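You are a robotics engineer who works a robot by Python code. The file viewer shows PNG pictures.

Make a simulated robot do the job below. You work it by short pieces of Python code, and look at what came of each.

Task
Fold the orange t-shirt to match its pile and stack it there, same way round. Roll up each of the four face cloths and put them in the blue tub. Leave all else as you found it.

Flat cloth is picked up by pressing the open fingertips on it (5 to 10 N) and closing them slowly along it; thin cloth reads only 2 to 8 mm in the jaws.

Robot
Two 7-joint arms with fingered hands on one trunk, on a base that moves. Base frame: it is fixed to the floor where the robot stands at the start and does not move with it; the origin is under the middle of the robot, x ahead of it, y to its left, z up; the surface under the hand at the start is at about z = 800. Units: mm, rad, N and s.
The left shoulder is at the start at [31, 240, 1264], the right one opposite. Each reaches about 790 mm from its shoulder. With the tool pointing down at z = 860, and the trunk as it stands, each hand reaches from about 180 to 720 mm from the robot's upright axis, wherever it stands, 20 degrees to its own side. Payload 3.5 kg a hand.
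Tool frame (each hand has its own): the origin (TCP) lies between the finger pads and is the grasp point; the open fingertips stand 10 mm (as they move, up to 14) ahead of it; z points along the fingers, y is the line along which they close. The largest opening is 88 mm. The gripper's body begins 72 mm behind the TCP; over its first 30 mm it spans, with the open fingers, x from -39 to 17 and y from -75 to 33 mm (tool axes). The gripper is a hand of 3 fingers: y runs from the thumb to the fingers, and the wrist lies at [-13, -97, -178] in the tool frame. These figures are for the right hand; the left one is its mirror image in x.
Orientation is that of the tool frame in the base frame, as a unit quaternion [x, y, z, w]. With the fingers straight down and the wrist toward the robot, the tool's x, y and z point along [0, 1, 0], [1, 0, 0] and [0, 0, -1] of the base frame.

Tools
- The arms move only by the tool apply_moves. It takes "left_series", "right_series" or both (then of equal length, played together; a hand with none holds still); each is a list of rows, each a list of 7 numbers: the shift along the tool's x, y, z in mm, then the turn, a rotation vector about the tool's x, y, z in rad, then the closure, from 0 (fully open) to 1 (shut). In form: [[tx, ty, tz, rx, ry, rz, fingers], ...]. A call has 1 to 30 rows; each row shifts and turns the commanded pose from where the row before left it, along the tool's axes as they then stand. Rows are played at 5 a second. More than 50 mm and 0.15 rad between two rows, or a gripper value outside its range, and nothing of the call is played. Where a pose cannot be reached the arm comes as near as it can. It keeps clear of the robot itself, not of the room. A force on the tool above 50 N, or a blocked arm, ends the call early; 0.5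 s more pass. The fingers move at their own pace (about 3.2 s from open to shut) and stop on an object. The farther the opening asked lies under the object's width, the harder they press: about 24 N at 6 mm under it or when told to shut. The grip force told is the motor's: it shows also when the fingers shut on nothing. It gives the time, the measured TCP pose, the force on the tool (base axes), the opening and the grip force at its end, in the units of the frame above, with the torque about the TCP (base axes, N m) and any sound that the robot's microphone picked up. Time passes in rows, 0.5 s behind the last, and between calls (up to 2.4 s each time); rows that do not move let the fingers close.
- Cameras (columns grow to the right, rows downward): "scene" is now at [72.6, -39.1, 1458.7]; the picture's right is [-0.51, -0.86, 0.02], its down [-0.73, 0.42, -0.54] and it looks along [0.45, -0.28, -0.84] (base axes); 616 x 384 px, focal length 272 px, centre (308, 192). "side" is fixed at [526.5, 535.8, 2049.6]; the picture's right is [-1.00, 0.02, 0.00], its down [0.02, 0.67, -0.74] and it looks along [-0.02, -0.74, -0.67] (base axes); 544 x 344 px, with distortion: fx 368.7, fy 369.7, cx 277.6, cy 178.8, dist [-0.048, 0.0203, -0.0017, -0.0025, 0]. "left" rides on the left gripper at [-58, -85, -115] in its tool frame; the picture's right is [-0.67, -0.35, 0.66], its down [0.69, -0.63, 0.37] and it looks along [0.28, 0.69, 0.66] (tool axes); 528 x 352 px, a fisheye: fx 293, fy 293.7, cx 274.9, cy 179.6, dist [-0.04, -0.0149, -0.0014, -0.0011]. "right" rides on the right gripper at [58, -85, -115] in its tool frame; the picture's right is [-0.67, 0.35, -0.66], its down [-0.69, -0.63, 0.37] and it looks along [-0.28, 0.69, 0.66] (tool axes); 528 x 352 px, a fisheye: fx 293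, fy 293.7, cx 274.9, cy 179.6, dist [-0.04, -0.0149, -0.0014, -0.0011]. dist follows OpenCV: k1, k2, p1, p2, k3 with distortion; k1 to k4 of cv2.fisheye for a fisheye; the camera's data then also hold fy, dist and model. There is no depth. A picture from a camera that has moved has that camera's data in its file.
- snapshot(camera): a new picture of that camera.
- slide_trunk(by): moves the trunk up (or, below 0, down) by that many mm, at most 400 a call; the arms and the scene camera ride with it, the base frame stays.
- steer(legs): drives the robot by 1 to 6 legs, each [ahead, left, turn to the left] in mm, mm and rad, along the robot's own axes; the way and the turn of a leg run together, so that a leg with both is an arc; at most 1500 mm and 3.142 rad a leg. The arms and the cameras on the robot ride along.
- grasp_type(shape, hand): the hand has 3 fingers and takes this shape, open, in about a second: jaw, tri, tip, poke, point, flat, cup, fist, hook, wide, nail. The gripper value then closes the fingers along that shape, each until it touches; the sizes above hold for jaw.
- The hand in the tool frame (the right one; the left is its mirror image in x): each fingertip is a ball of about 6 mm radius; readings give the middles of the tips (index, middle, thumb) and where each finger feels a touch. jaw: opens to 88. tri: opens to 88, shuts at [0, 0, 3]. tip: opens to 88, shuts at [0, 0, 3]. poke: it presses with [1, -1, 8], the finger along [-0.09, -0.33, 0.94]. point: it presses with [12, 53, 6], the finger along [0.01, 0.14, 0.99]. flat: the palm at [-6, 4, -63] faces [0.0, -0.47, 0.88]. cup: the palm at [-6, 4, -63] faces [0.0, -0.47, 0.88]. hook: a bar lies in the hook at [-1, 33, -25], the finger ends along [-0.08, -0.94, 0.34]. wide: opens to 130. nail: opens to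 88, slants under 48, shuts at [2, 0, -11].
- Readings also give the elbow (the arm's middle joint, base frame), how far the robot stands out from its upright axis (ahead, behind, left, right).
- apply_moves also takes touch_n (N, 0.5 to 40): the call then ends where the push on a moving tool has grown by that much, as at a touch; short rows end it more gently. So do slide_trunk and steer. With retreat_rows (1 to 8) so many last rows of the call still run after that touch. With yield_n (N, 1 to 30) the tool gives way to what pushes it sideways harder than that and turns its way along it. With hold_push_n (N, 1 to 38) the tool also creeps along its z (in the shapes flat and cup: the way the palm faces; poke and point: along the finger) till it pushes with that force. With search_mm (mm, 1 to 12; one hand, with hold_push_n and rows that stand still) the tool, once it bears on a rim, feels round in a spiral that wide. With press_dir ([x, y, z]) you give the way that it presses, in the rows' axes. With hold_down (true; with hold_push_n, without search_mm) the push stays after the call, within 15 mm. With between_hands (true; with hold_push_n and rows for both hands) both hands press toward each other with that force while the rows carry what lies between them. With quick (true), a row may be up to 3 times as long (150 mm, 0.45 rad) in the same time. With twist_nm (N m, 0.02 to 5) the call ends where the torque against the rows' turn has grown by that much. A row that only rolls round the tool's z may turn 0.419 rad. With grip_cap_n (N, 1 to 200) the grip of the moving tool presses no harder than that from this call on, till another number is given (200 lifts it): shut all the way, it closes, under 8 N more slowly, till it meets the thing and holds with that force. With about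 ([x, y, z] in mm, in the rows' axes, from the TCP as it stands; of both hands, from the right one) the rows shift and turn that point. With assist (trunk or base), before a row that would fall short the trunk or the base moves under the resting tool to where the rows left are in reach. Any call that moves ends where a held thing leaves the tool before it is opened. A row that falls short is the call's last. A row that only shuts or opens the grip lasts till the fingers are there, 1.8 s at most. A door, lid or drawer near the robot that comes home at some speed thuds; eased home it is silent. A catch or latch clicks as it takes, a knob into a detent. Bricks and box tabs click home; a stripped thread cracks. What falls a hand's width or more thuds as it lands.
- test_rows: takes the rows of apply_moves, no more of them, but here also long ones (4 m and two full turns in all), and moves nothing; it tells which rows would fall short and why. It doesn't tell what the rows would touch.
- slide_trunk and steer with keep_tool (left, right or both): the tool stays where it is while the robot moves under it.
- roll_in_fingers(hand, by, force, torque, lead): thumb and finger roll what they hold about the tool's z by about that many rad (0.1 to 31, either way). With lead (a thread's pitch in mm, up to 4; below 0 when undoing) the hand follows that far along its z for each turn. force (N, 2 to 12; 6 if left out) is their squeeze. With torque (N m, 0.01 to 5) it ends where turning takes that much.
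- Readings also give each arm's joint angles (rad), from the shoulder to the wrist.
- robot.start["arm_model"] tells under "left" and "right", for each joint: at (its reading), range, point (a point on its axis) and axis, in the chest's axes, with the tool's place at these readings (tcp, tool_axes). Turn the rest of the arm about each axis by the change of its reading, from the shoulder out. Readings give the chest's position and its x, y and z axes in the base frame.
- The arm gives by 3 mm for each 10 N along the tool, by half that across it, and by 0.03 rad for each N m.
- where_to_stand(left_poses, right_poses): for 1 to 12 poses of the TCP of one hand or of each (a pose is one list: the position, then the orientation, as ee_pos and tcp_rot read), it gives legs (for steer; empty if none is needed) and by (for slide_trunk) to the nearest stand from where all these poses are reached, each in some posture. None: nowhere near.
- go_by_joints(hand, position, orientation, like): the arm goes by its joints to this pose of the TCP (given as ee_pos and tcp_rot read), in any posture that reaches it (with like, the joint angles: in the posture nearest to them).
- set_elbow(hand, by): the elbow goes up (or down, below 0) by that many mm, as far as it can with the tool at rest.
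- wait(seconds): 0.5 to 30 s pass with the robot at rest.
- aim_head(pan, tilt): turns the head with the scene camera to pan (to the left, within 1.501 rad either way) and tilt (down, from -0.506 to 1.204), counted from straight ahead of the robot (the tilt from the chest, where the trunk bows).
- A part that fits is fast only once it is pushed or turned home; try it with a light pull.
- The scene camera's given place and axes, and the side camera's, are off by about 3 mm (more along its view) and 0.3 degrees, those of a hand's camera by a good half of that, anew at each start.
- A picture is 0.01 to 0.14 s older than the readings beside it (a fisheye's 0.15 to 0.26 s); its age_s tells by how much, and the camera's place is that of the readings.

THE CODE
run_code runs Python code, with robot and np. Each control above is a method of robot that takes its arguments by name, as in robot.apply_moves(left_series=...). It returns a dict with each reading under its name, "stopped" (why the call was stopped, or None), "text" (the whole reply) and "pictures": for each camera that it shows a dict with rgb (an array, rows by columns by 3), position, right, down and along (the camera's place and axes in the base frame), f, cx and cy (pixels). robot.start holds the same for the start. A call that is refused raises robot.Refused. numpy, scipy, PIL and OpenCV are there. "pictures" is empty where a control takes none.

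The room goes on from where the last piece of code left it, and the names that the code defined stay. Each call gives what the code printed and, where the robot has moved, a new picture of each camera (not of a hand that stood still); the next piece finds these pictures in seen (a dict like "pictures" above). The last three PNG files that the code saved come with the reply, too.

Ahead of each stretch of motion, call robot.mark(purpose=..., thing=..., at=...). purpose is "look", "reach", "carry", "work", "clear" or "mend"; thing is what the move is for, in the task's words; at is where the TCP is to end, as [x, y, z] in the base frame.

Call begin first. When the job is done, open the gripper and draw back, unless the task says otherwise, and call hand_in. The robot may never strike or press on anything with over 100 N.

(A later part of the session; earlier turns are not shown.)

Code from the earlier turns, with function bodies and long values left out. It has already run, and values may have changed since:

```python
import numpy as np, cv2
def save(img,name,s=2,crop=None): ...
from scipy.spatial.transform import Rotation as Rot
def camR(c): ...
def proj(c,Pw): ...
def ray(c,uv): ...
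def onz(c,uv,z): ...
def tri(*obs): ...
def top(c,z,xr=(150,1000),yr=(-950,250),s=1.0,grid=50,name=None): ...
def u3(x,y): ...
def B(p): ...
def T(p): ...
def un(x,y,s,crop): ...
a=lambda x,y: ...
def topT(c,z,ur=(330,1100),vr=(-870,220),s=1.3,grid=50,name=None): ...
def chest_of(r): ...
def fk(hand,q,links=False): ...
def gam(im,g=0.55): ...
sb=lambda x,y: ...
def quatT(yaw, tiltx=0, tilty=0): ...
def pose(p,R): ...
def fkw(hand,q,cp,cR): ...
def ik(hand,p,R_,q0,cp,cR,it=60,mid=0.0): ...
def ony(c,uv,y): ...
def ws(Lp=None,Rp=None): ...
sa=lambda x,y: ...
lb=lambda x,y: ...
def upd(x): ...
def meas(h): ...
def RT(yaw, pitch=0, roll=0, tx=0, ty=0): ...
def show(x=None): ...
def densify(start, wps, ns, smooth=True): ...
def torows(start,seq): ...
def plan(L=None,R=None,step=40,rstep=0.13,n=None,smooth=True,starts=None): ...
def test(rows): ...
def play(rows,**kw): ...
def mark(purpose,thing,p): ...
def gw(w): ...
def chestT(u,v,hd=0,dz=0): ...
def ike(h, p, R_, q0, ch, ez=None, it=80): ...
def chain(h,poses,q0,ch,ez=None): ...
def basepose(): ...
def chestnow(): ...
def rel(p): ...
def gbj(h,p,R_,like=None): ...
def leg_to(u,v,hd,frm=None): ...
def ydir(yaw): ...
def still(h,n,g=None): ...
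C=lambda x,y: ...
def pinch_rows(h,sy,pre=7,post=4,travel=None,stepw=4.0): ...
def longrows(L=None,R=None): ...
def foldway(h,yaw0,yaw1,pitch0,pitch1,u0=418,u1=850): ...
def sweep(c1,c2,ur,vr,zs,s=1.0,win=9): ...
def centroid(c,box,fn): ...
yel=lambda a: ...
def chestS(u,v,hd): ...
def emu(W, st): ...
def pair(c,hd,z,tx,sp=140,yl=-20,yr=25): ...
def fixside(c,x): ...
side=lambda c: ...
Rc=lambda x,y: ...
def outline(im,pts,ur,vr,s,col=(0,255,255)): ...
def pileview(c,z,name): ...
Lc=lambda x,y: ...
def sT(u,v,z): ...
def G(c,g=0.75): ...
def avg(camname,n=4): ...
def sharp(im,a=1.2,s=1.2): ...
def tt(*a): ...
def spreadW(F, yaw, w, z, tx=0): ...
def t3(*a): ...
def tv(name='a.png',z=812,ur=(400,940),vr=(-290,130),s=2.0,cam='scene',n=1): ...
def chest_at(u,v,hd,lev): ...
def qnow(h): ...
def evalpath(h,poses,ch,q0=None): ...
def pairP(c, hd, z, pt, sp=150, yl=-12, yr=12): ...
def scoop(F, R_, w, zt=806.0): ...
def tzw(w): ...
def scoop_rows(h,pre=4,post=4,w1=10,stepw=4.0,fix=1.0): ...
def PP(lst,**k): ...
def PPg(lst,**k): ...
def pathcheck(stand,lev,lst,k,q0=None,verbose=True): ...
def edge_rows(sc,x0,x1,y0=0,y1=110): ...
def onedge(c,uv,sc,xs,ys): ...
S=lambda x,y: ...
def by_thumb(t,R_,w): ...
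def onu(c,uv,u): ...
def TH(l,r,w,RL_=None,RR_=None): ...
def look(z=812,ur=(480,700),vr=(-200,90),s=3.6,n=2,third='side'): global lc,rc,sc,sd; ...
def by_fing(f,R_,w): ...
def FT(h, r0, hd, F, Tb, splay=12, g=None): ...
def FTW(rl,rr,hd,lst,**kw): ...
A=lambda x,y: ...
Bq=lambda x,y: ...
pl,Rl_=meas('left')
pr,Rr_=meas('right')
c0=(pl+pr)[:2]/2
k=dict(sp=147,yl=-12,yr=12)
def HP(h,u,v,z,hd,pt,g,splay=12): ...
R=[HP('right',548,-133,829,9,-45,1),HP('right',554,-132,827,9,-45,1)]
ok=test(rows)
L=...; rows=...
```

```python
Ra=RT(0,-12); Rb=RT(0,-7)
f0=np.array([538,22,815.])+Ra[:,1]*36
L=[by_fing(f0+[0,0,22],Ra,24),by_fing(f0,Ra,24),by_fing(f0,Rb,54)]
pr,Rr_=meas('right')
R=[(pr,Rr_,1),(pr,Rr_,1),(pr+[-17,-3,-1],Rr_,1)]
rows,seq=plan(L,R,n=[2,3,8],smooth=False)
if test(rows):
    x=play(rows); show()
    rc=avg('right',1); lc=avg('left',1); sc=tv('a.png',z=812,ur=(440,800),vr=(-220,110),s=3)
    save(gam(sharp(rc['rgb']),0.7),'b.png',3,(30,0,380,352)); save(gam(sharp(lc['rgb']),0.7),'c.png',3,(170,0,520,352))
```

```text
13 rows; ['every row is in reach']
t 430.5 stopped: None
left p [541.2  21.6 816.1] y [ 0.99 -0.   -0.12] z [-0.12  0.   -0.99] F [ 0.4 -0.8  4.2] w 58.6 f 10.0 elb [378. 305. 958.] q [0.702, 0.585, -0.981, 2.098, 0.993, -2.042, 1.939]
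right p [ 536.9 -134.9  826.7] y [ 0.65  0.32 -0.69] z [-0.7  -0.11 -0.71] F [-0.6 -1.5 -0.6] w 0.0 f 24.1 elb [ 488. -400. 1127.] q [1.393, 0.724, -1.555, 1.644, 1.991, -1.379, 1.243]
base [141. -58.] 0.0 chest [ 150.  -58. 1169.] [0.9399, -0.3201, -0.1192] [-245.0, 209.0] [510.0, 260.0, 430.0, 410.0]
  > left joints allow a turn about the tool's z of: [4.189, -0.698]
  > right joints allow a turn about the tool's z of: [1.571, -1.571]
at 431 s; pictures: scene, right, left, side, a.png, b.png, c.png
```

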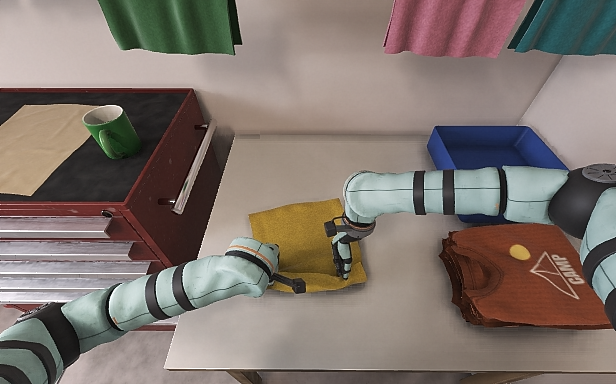

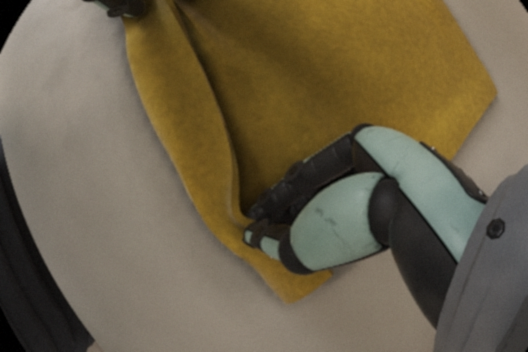

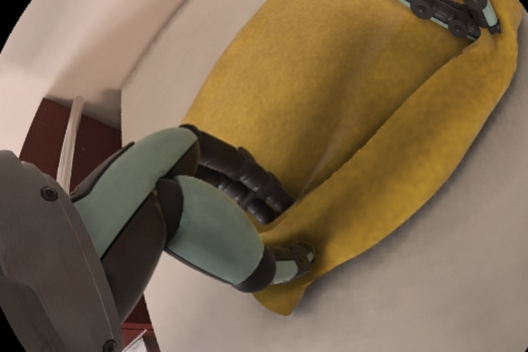

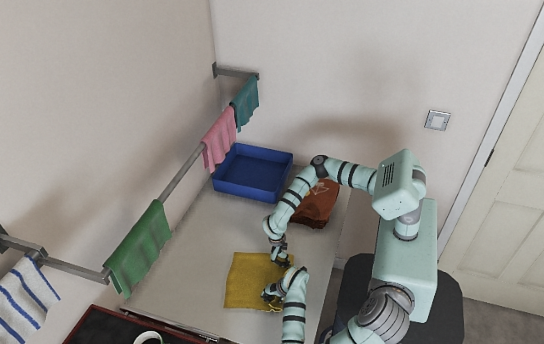

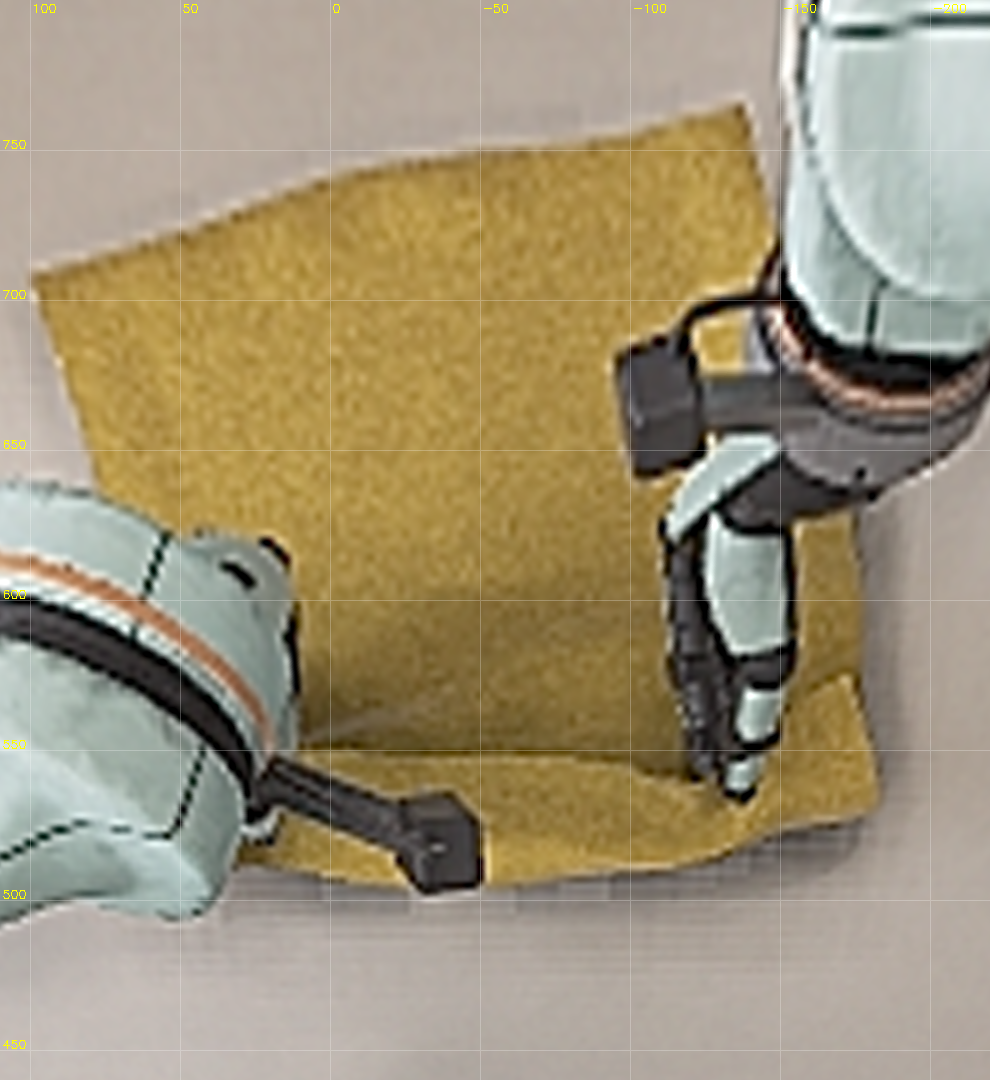

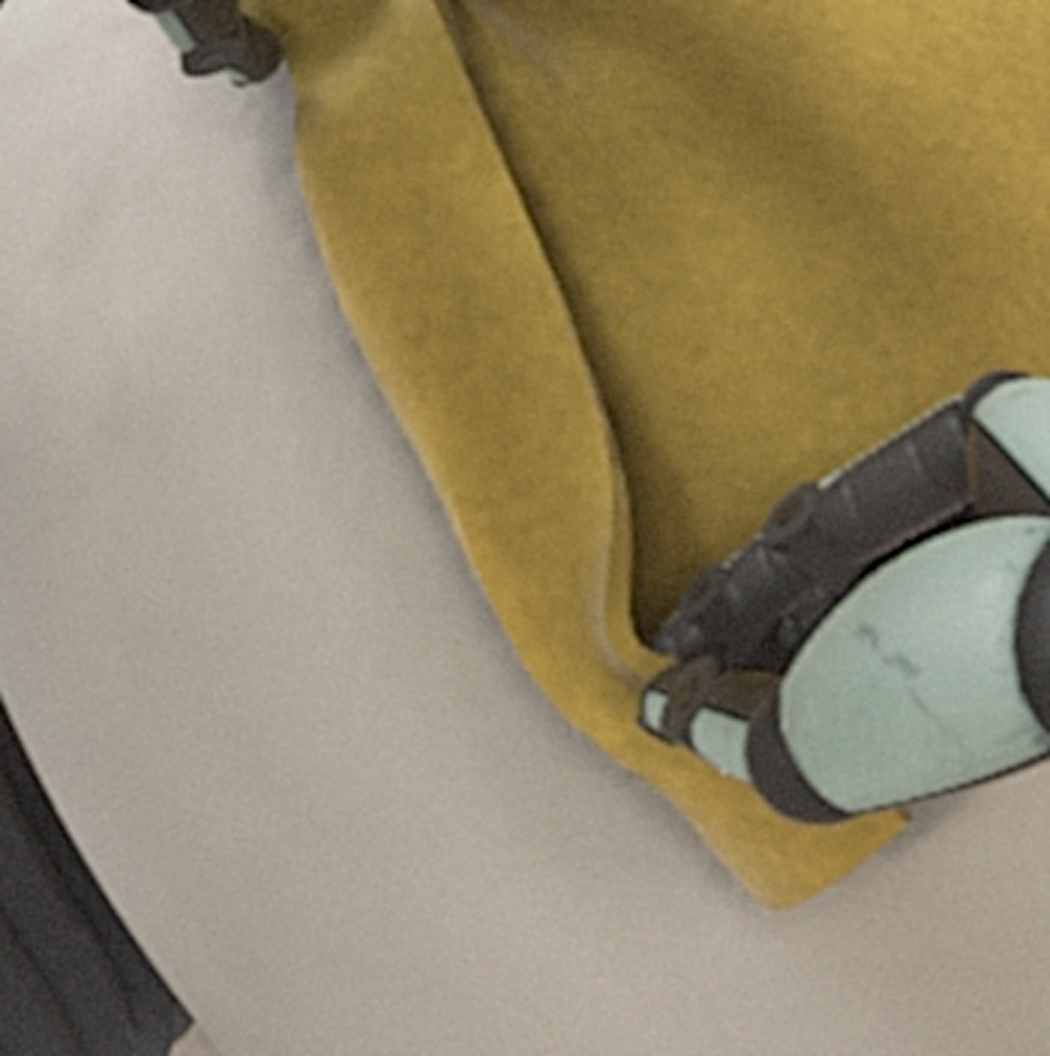

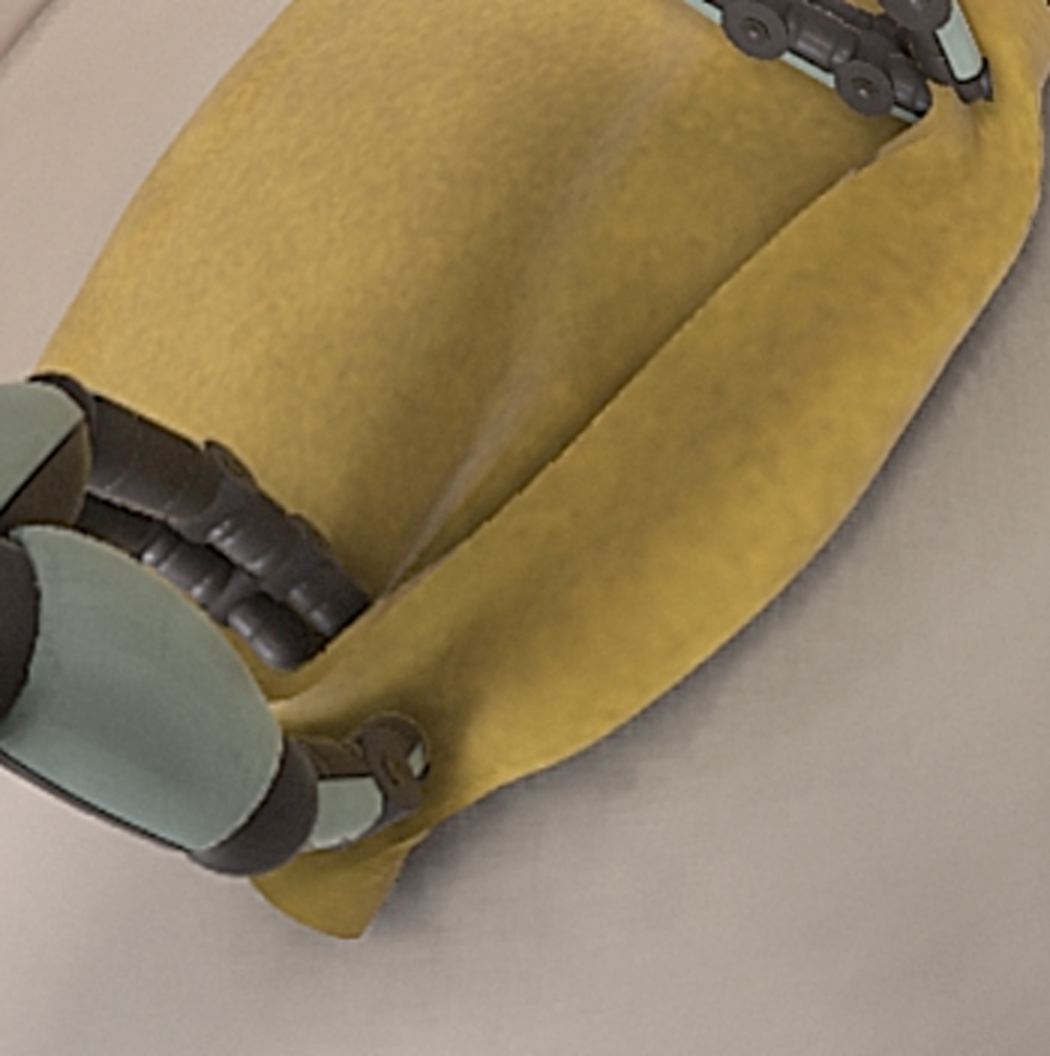

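```python
pl,Rl_=meas('left')
rl=(503,14); hd=9
L=[(pl+[0,0,16],Rl_,gw(54)),FT('left',rl,hd,(58,832),(-14,828))]
rows,seq=plan(L=L,n=[3,3])
if test(rows):
    x=play(rows); show()
    rc=avg('right',2); lc=avg('left',2)
    for nm,c in (('a.png',lc),('b.png',rc)):
        d=dict(c); d['rgb']=gam(sharp(c['rgb']),0.9); topT(d,814,(470,620),(-200,80),4,grid=25,name=nm)
    save(gam(sharp(lc['rgb']),0.7),'c.png',3,(170,0,520,352))
```

```text
6 rows; ['every row is in reach']
t 433.2 stopped: None
left p [524.5  17.8 831.5] y [ 1.   -0.05  0.05] z [ 0.05  0.01 -1.  ] F [ 0.9 -1.   0.1] w 60.9 f 0.1 elb [364. 311. 951.] q [0.656, 0.602, -1.054, 2.236, 0.791, -2.066, 1.972]
right p [ 537.2 -134.7  826.7] y [ 0.65  0.32 -0.69] z [-0.7  -0.11 -0.71] F [-0.8 -1.3 -0.6] w 0.0 f 24.1 elb [ 488. -400. 1127.] q [1.395, 0.724, -1.555, 1.644, 1.991, -1.379, 1.243]
base [141. -58.] 0.0 chest [ 151.  -58. 1169.] [0.9398, -0.3201, -0.1195] [-245.0, 209.0] [510.0, 260.0, 440.0, 410.0]
  > left joints allow a turn about the tool's z of: [3.665, -0.873]
at 433 s; pictures: scene, left, side, a.png, b.png, c.png
```

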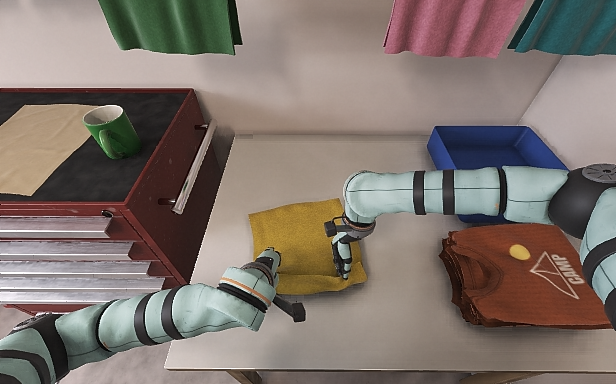

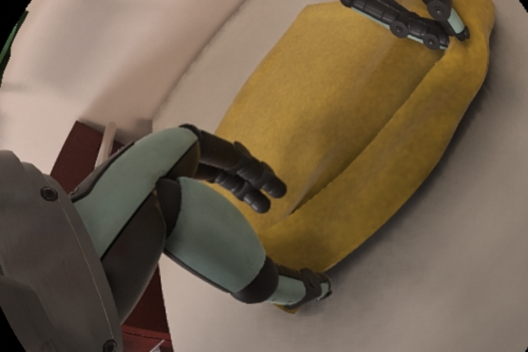

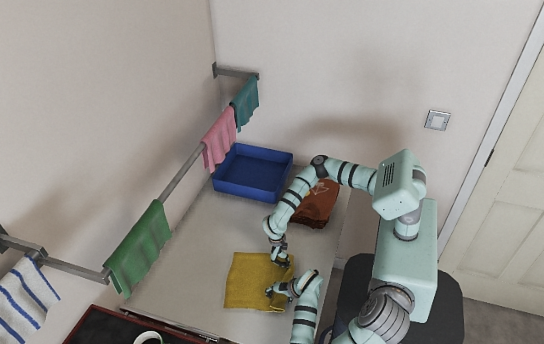

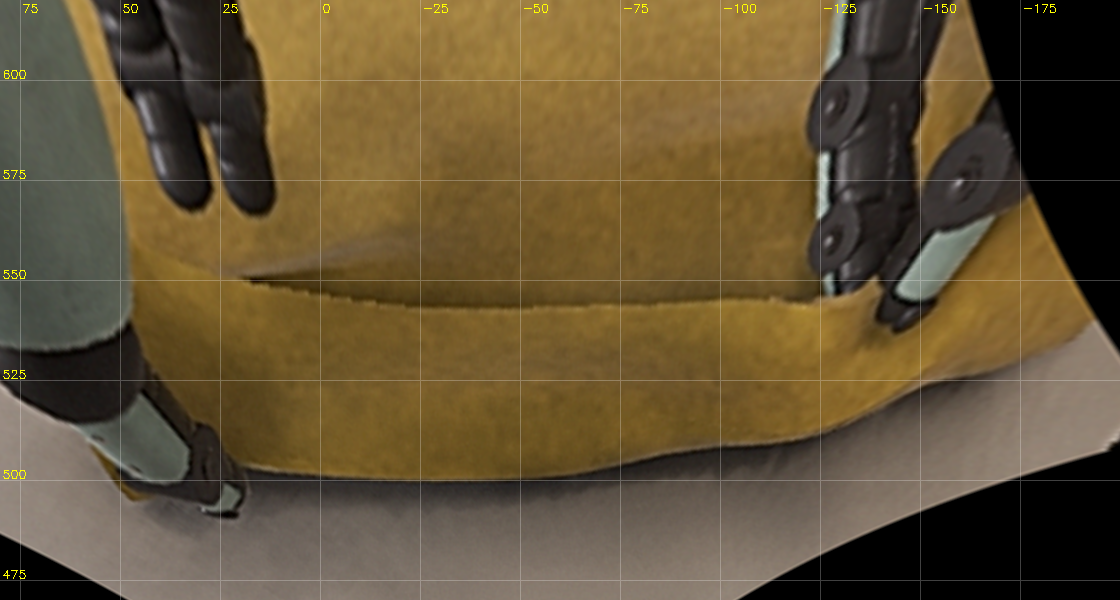

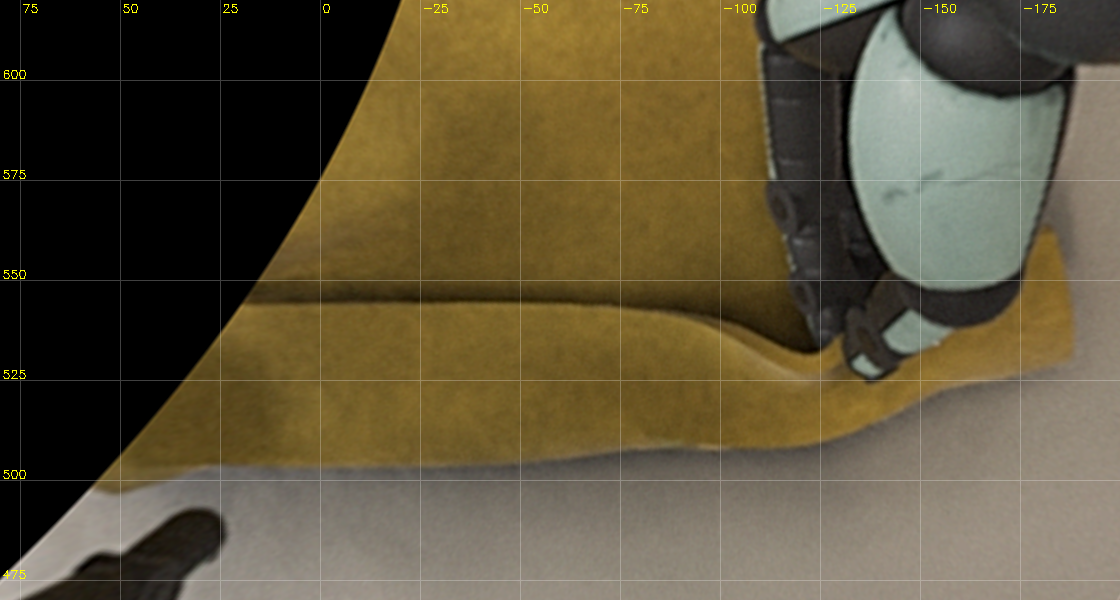

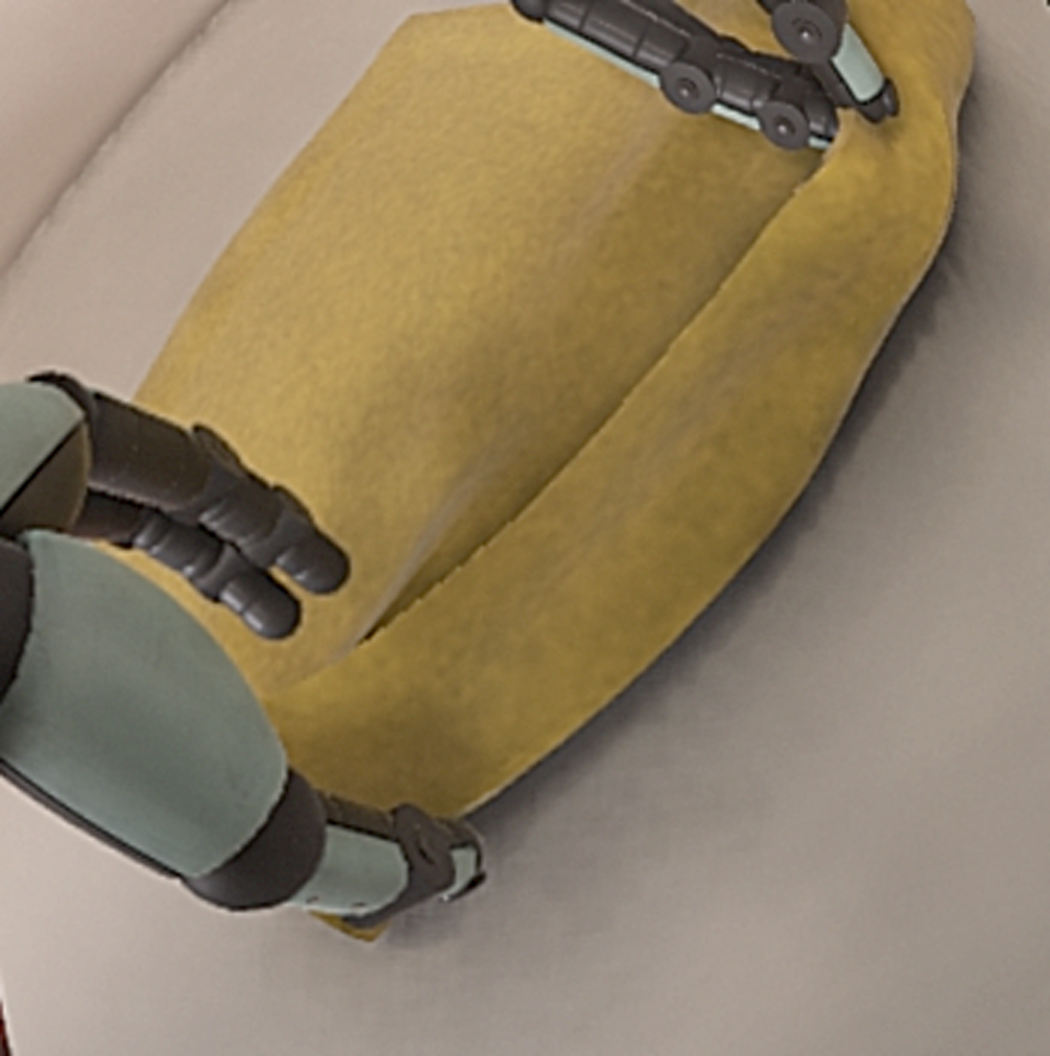

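```python
import inspect
show()
look(807,(440,820),(-240,160))
```

```text
t 433.2 stopped: None
left p [524.5  17.8 831.5] y [ 1.   -0.05  0.05] z [ 0.05  0.01 -1.  ] F [ 0.9 -1.   0.1] w 60.9 f 0.1 elb [364. 311. 951.] q [0.656, 0.602, -1.054, 2.236, 0.791, -2.066, 1.972]
right p [ 537.2 -134.7  826.7] y [ 0.65  0.32 -0.69] z [-0.7  -0.11 -0.71] F [-0.8 -1.3 -0.6] w 0.0 f 24.1 elb [ 488. -400. 1127.] q [1.395, 0.724, -1.555, 1.644, 1.991, -1.379, 1.243]
base [141. -58.] 0.0 chest [ 151.  -58. 1169.] [0.9398, -0.3201, -0.1195] [-245.0, 209.0] [510.0, 260.0, 440.0, 410.0]
  > left joints allow a turn about the tool's z of: [3.665, -0.873]
at 433 s; pictures: a.png, b.png, c.png
```

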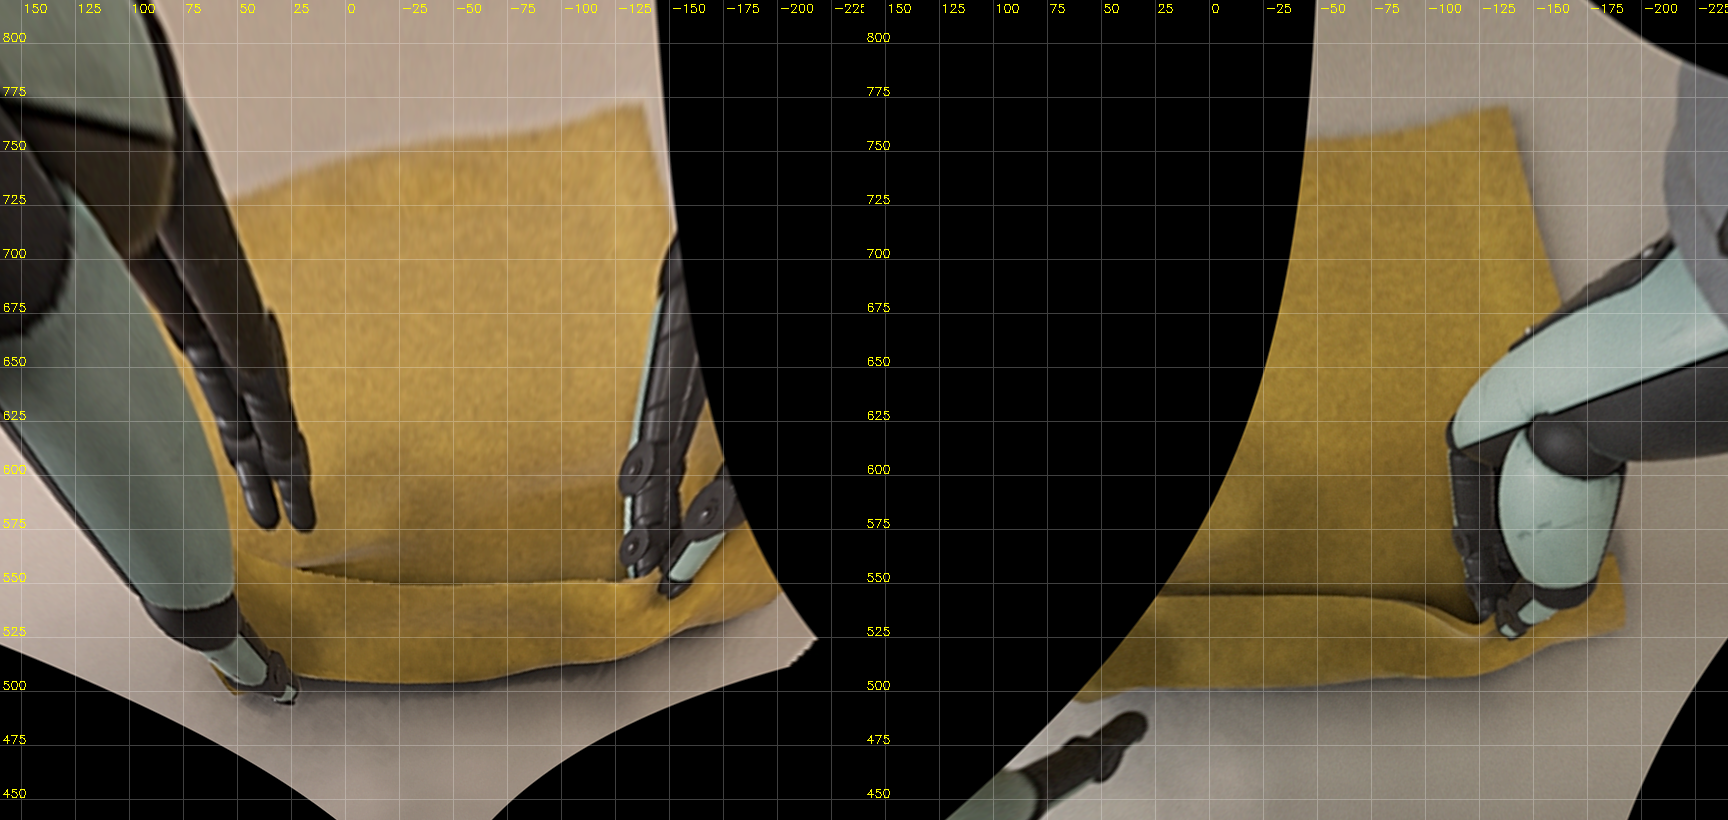

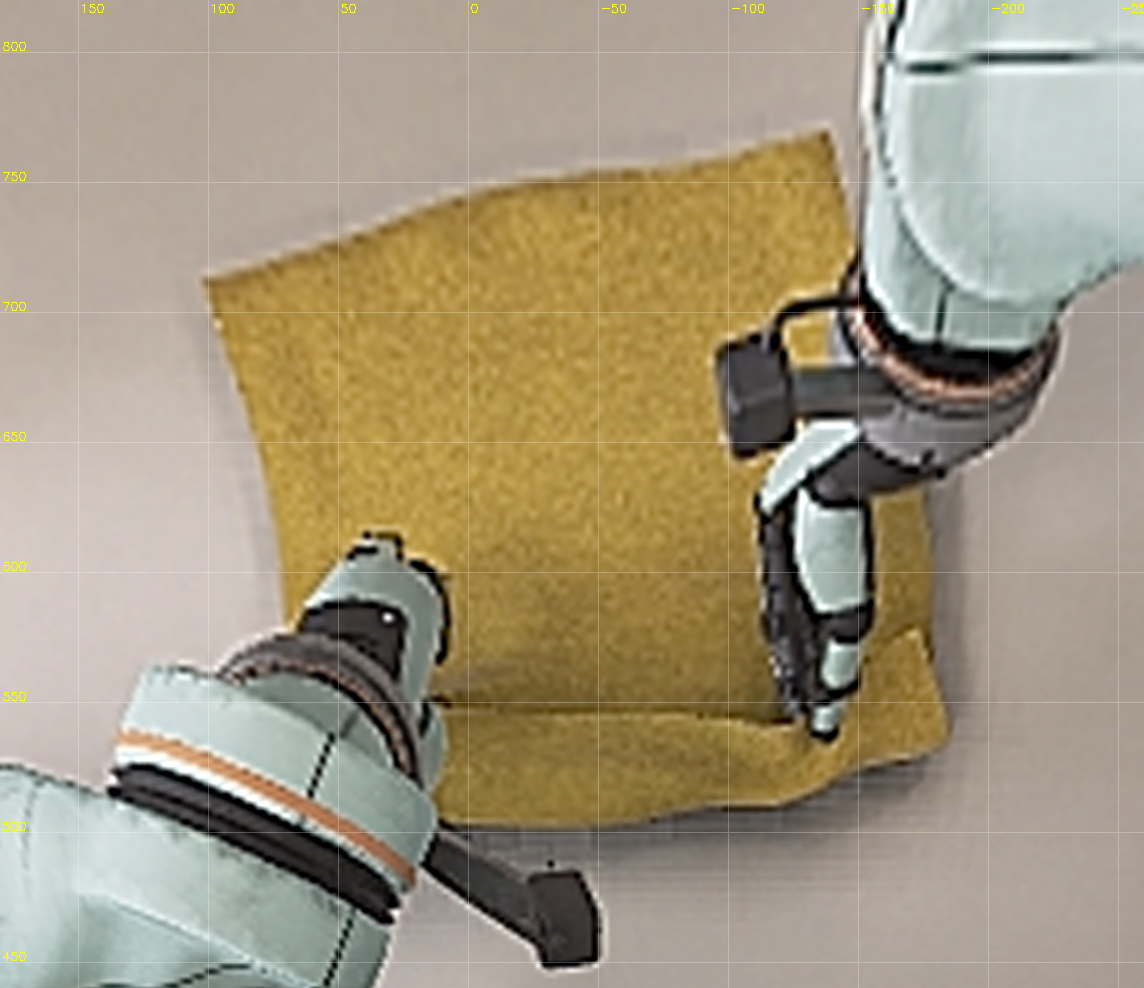

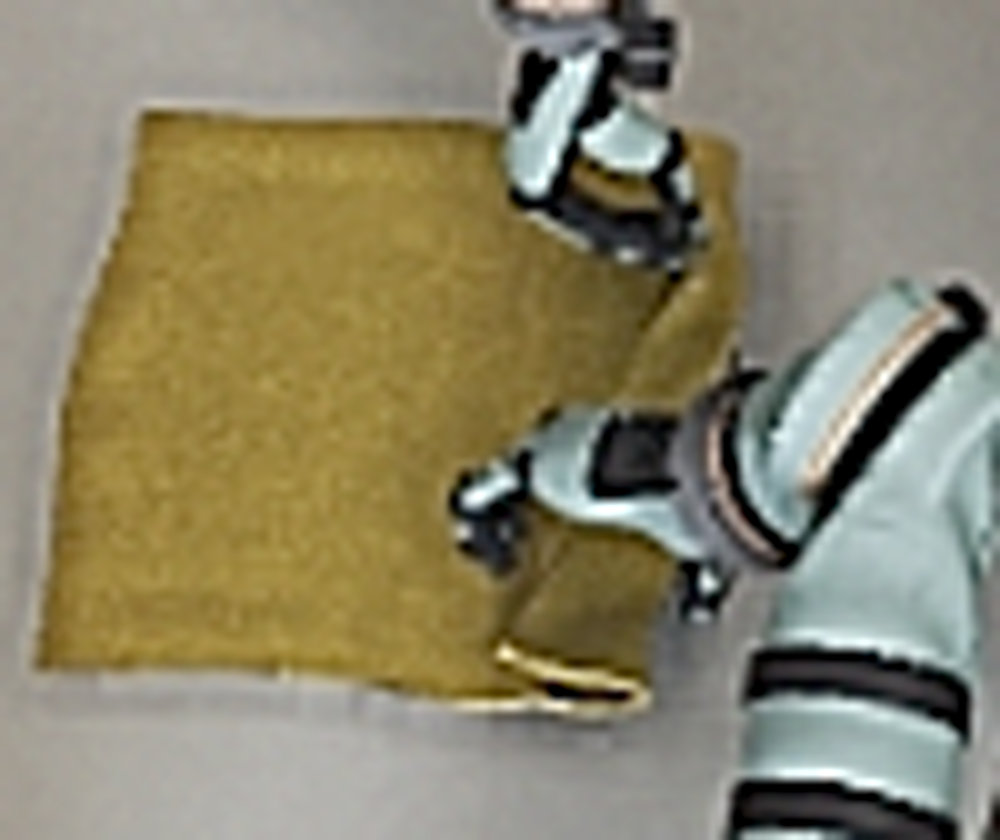

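```python
r0=(497,15); hd=9
lst=[((66,818),(-8,812)),((65,813.3),(-7,809)),((50,813.3),(-6,809.5)),((36,813.3),(-6,810)),((25,813.6),(-5,811))]
L=[FT('left',r0,hd,F,Tb) for F,Tb in lst]
for p,R_,g in L: print(p.round(1),R_[:,1].round(2),round(88*(1-g),1))
rows,seq=plan(L=L,n=[2,1,3,3,3],smooth=False)
rows['left']+= [[0,0,0,0,0,0,rows['left'][-1][6]]]
if test(rows):
    mark('work','yellow face cloth',L[-1][0]); x=play(rows); show(); look(807,(440,820),(-240,160))
```

```text
[525.4  19.5 818.3] [ 1.   -0.05  0.08] 63.9
[525.4  19.5 814.4] [ 1.   -0.05  0.06] 61.7
[518.5  18.4 814.7] [ 1.   -0.05  0.07] 45.4
[511.6  17.3 814.9] [ 1.   -0.05  0.08] 31.1
[506.6  16.5 815.6] [ 1.   -0.05  0.08] 18.8
13 rows; ['every row is in reach']
t 436.3 stopped: None
left p [506.5  16.8 815.7] y [ 0.99 -0.06  0.08] z [ 0.09  0.01 -1.  ] F [ 1.1 -0.6  0. ] w 17.7 f 6.6 elb [351. 314. 943.] q [0.614, 0.606, -1.131, 2.255, 0.665, -2.047, 1.998]
right p [ 537.  -134.7  826.4] y [ 0.65  0.32 -0.69] z [-0.7  -0.11 -0.71] F [-1.1 -1.4 -0.7] w 0.0 f 23.5 elb [ 488. -400. 1127.] q [1.395, 0.724, -1.555, 1.646, 1.991, -1.379, 1.244]
base [141. -58.] 0.0 chest [ 151.  -58. 1168.] [0.9397, -0.3201, -0.1201] [-245.0, 209.0] [510.0, 260.0, 440.0, 410.0]
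  > left joints allow a turn about the tool's z of: [1.571, -1.047]
at 436 s; pictures: scene, left, side, a.png, b.png, c.png
```

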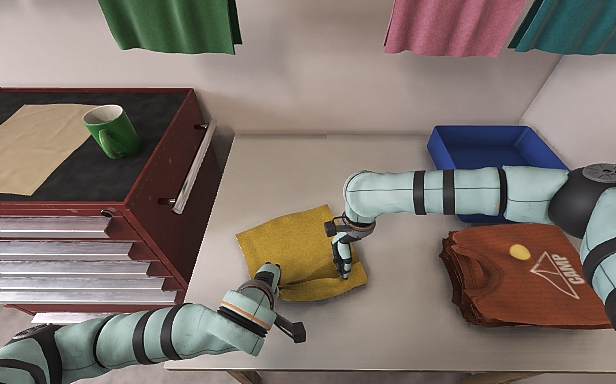

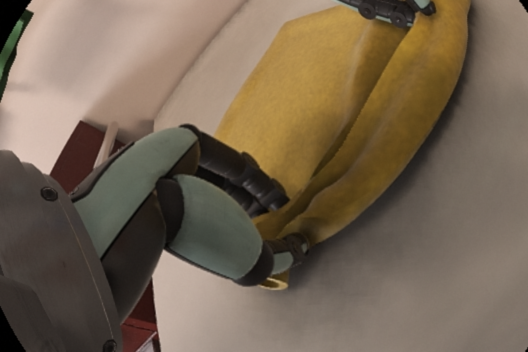

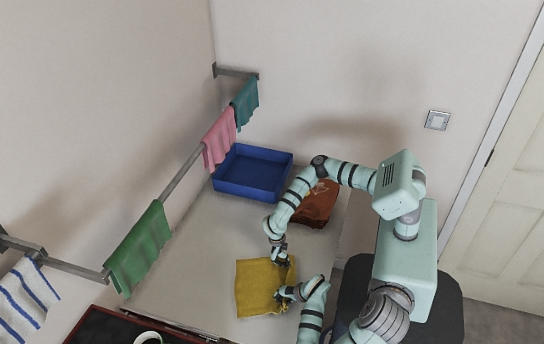

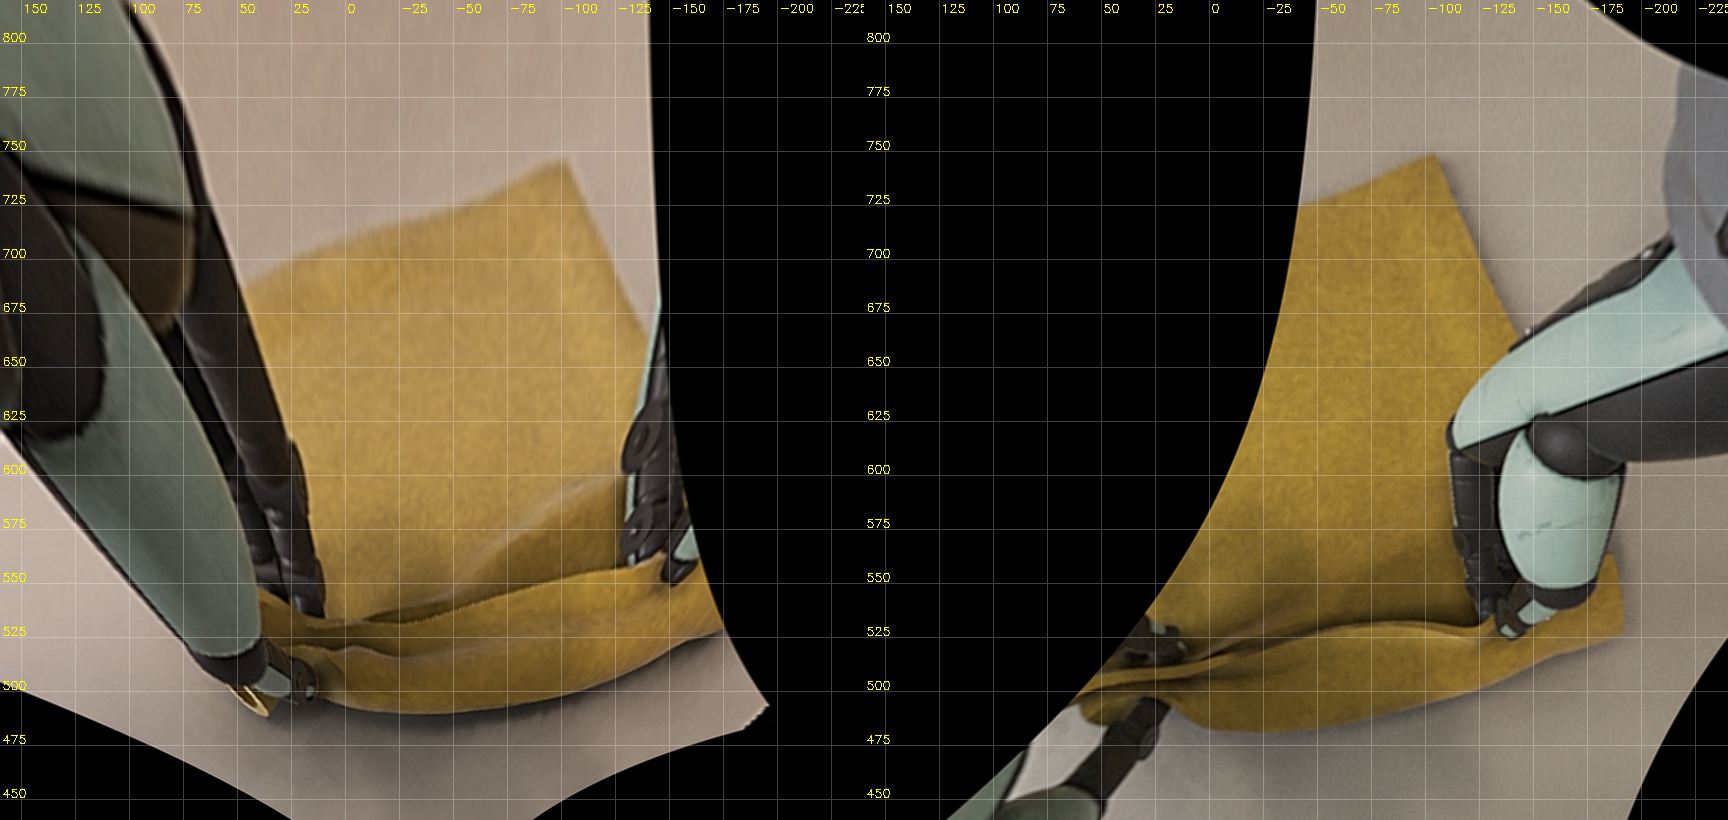

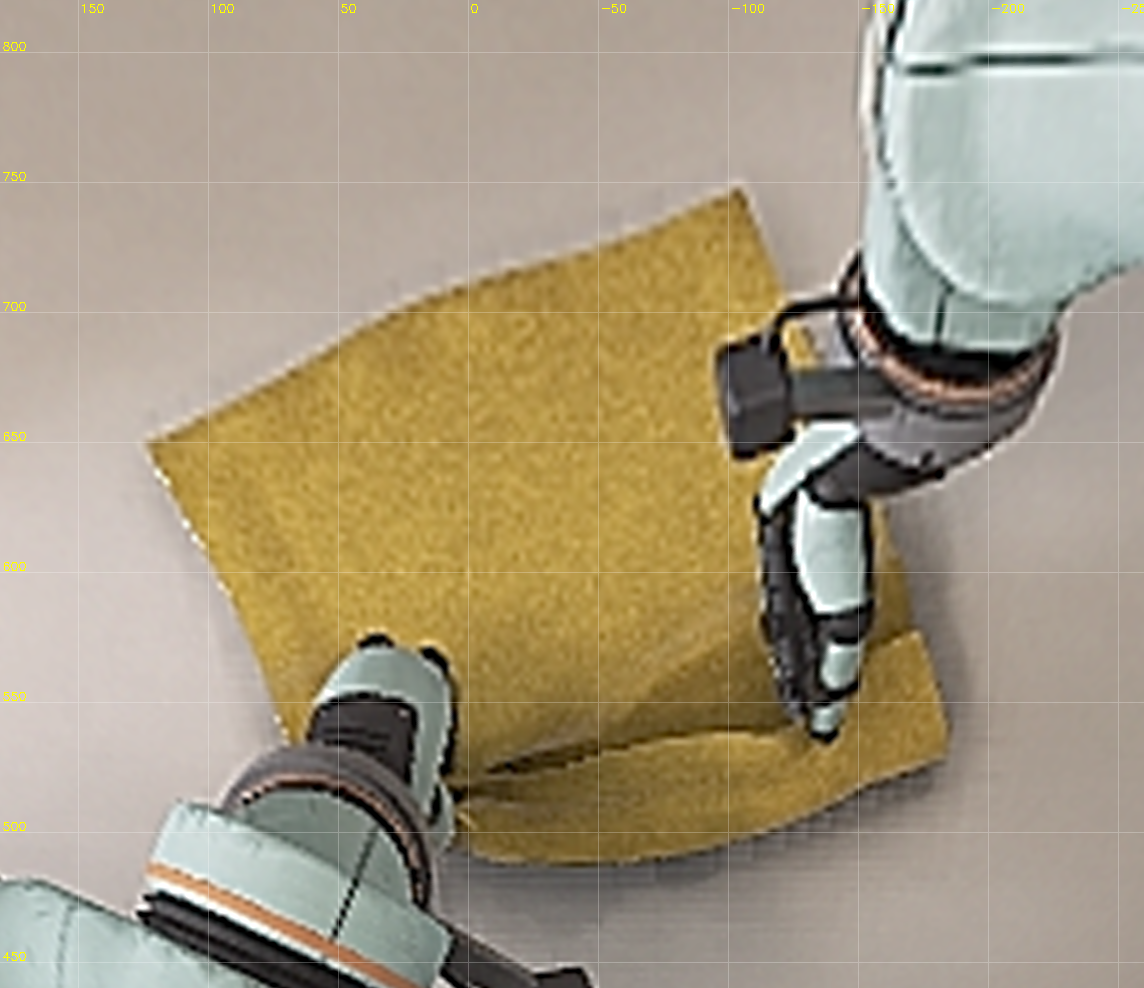

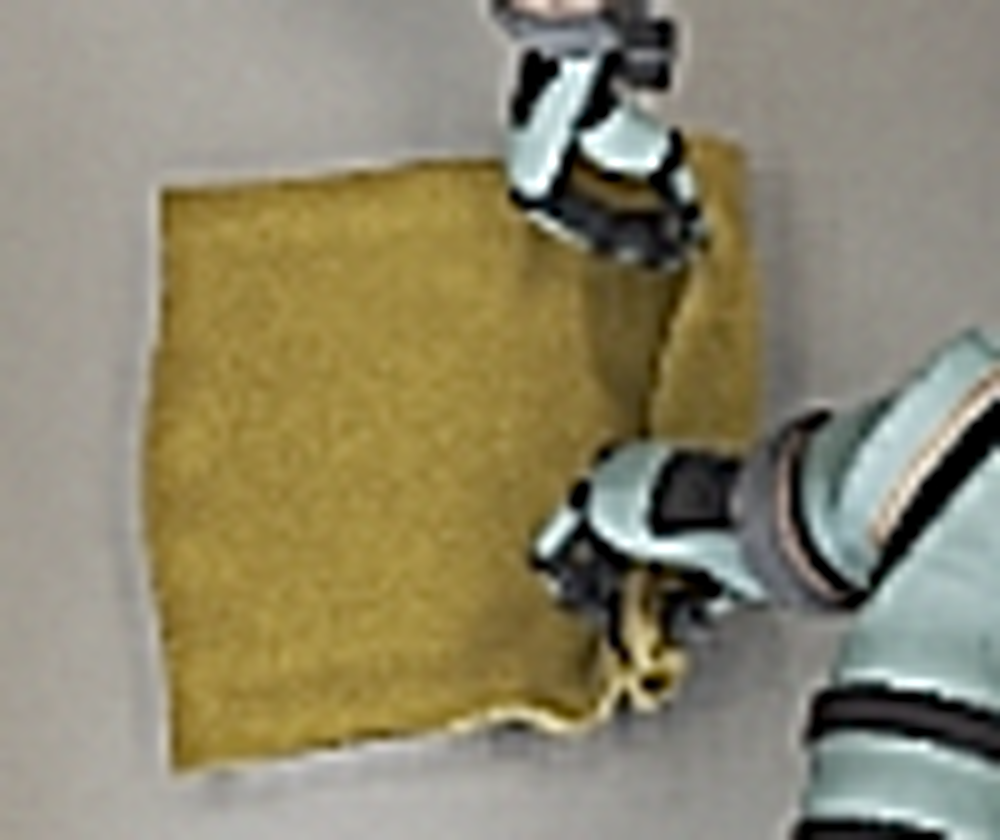

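```python
lc=avg('left',4); rc=avg('right',4); sd=avg('side',6)
save(gam(sharp(lc['rgb']),0.8),'a.png',5,(220,120,440,320))
q=proj(rc,B([505,20,815])); print(q)
q=q.round().astype(int)
save(gam(sharp(rc['rgb']),0.8),'b.png',4,(max(0,q[0]-130),max(0,q[1]-60),min(528,q[0]+150),min(352,q[1]+190)))
q=proj(side(sd),B([520,60,810])).round().astype(int)
save(gam(sharp(sd['rgb']),0.8),'c.png',24,(q[0]-24,q[1]-20,q[0]+18,q[1]+12))
```

```text
[108.7409362   28.38153203]
at 436 s; pictures: a.png, b.png, c.png
```

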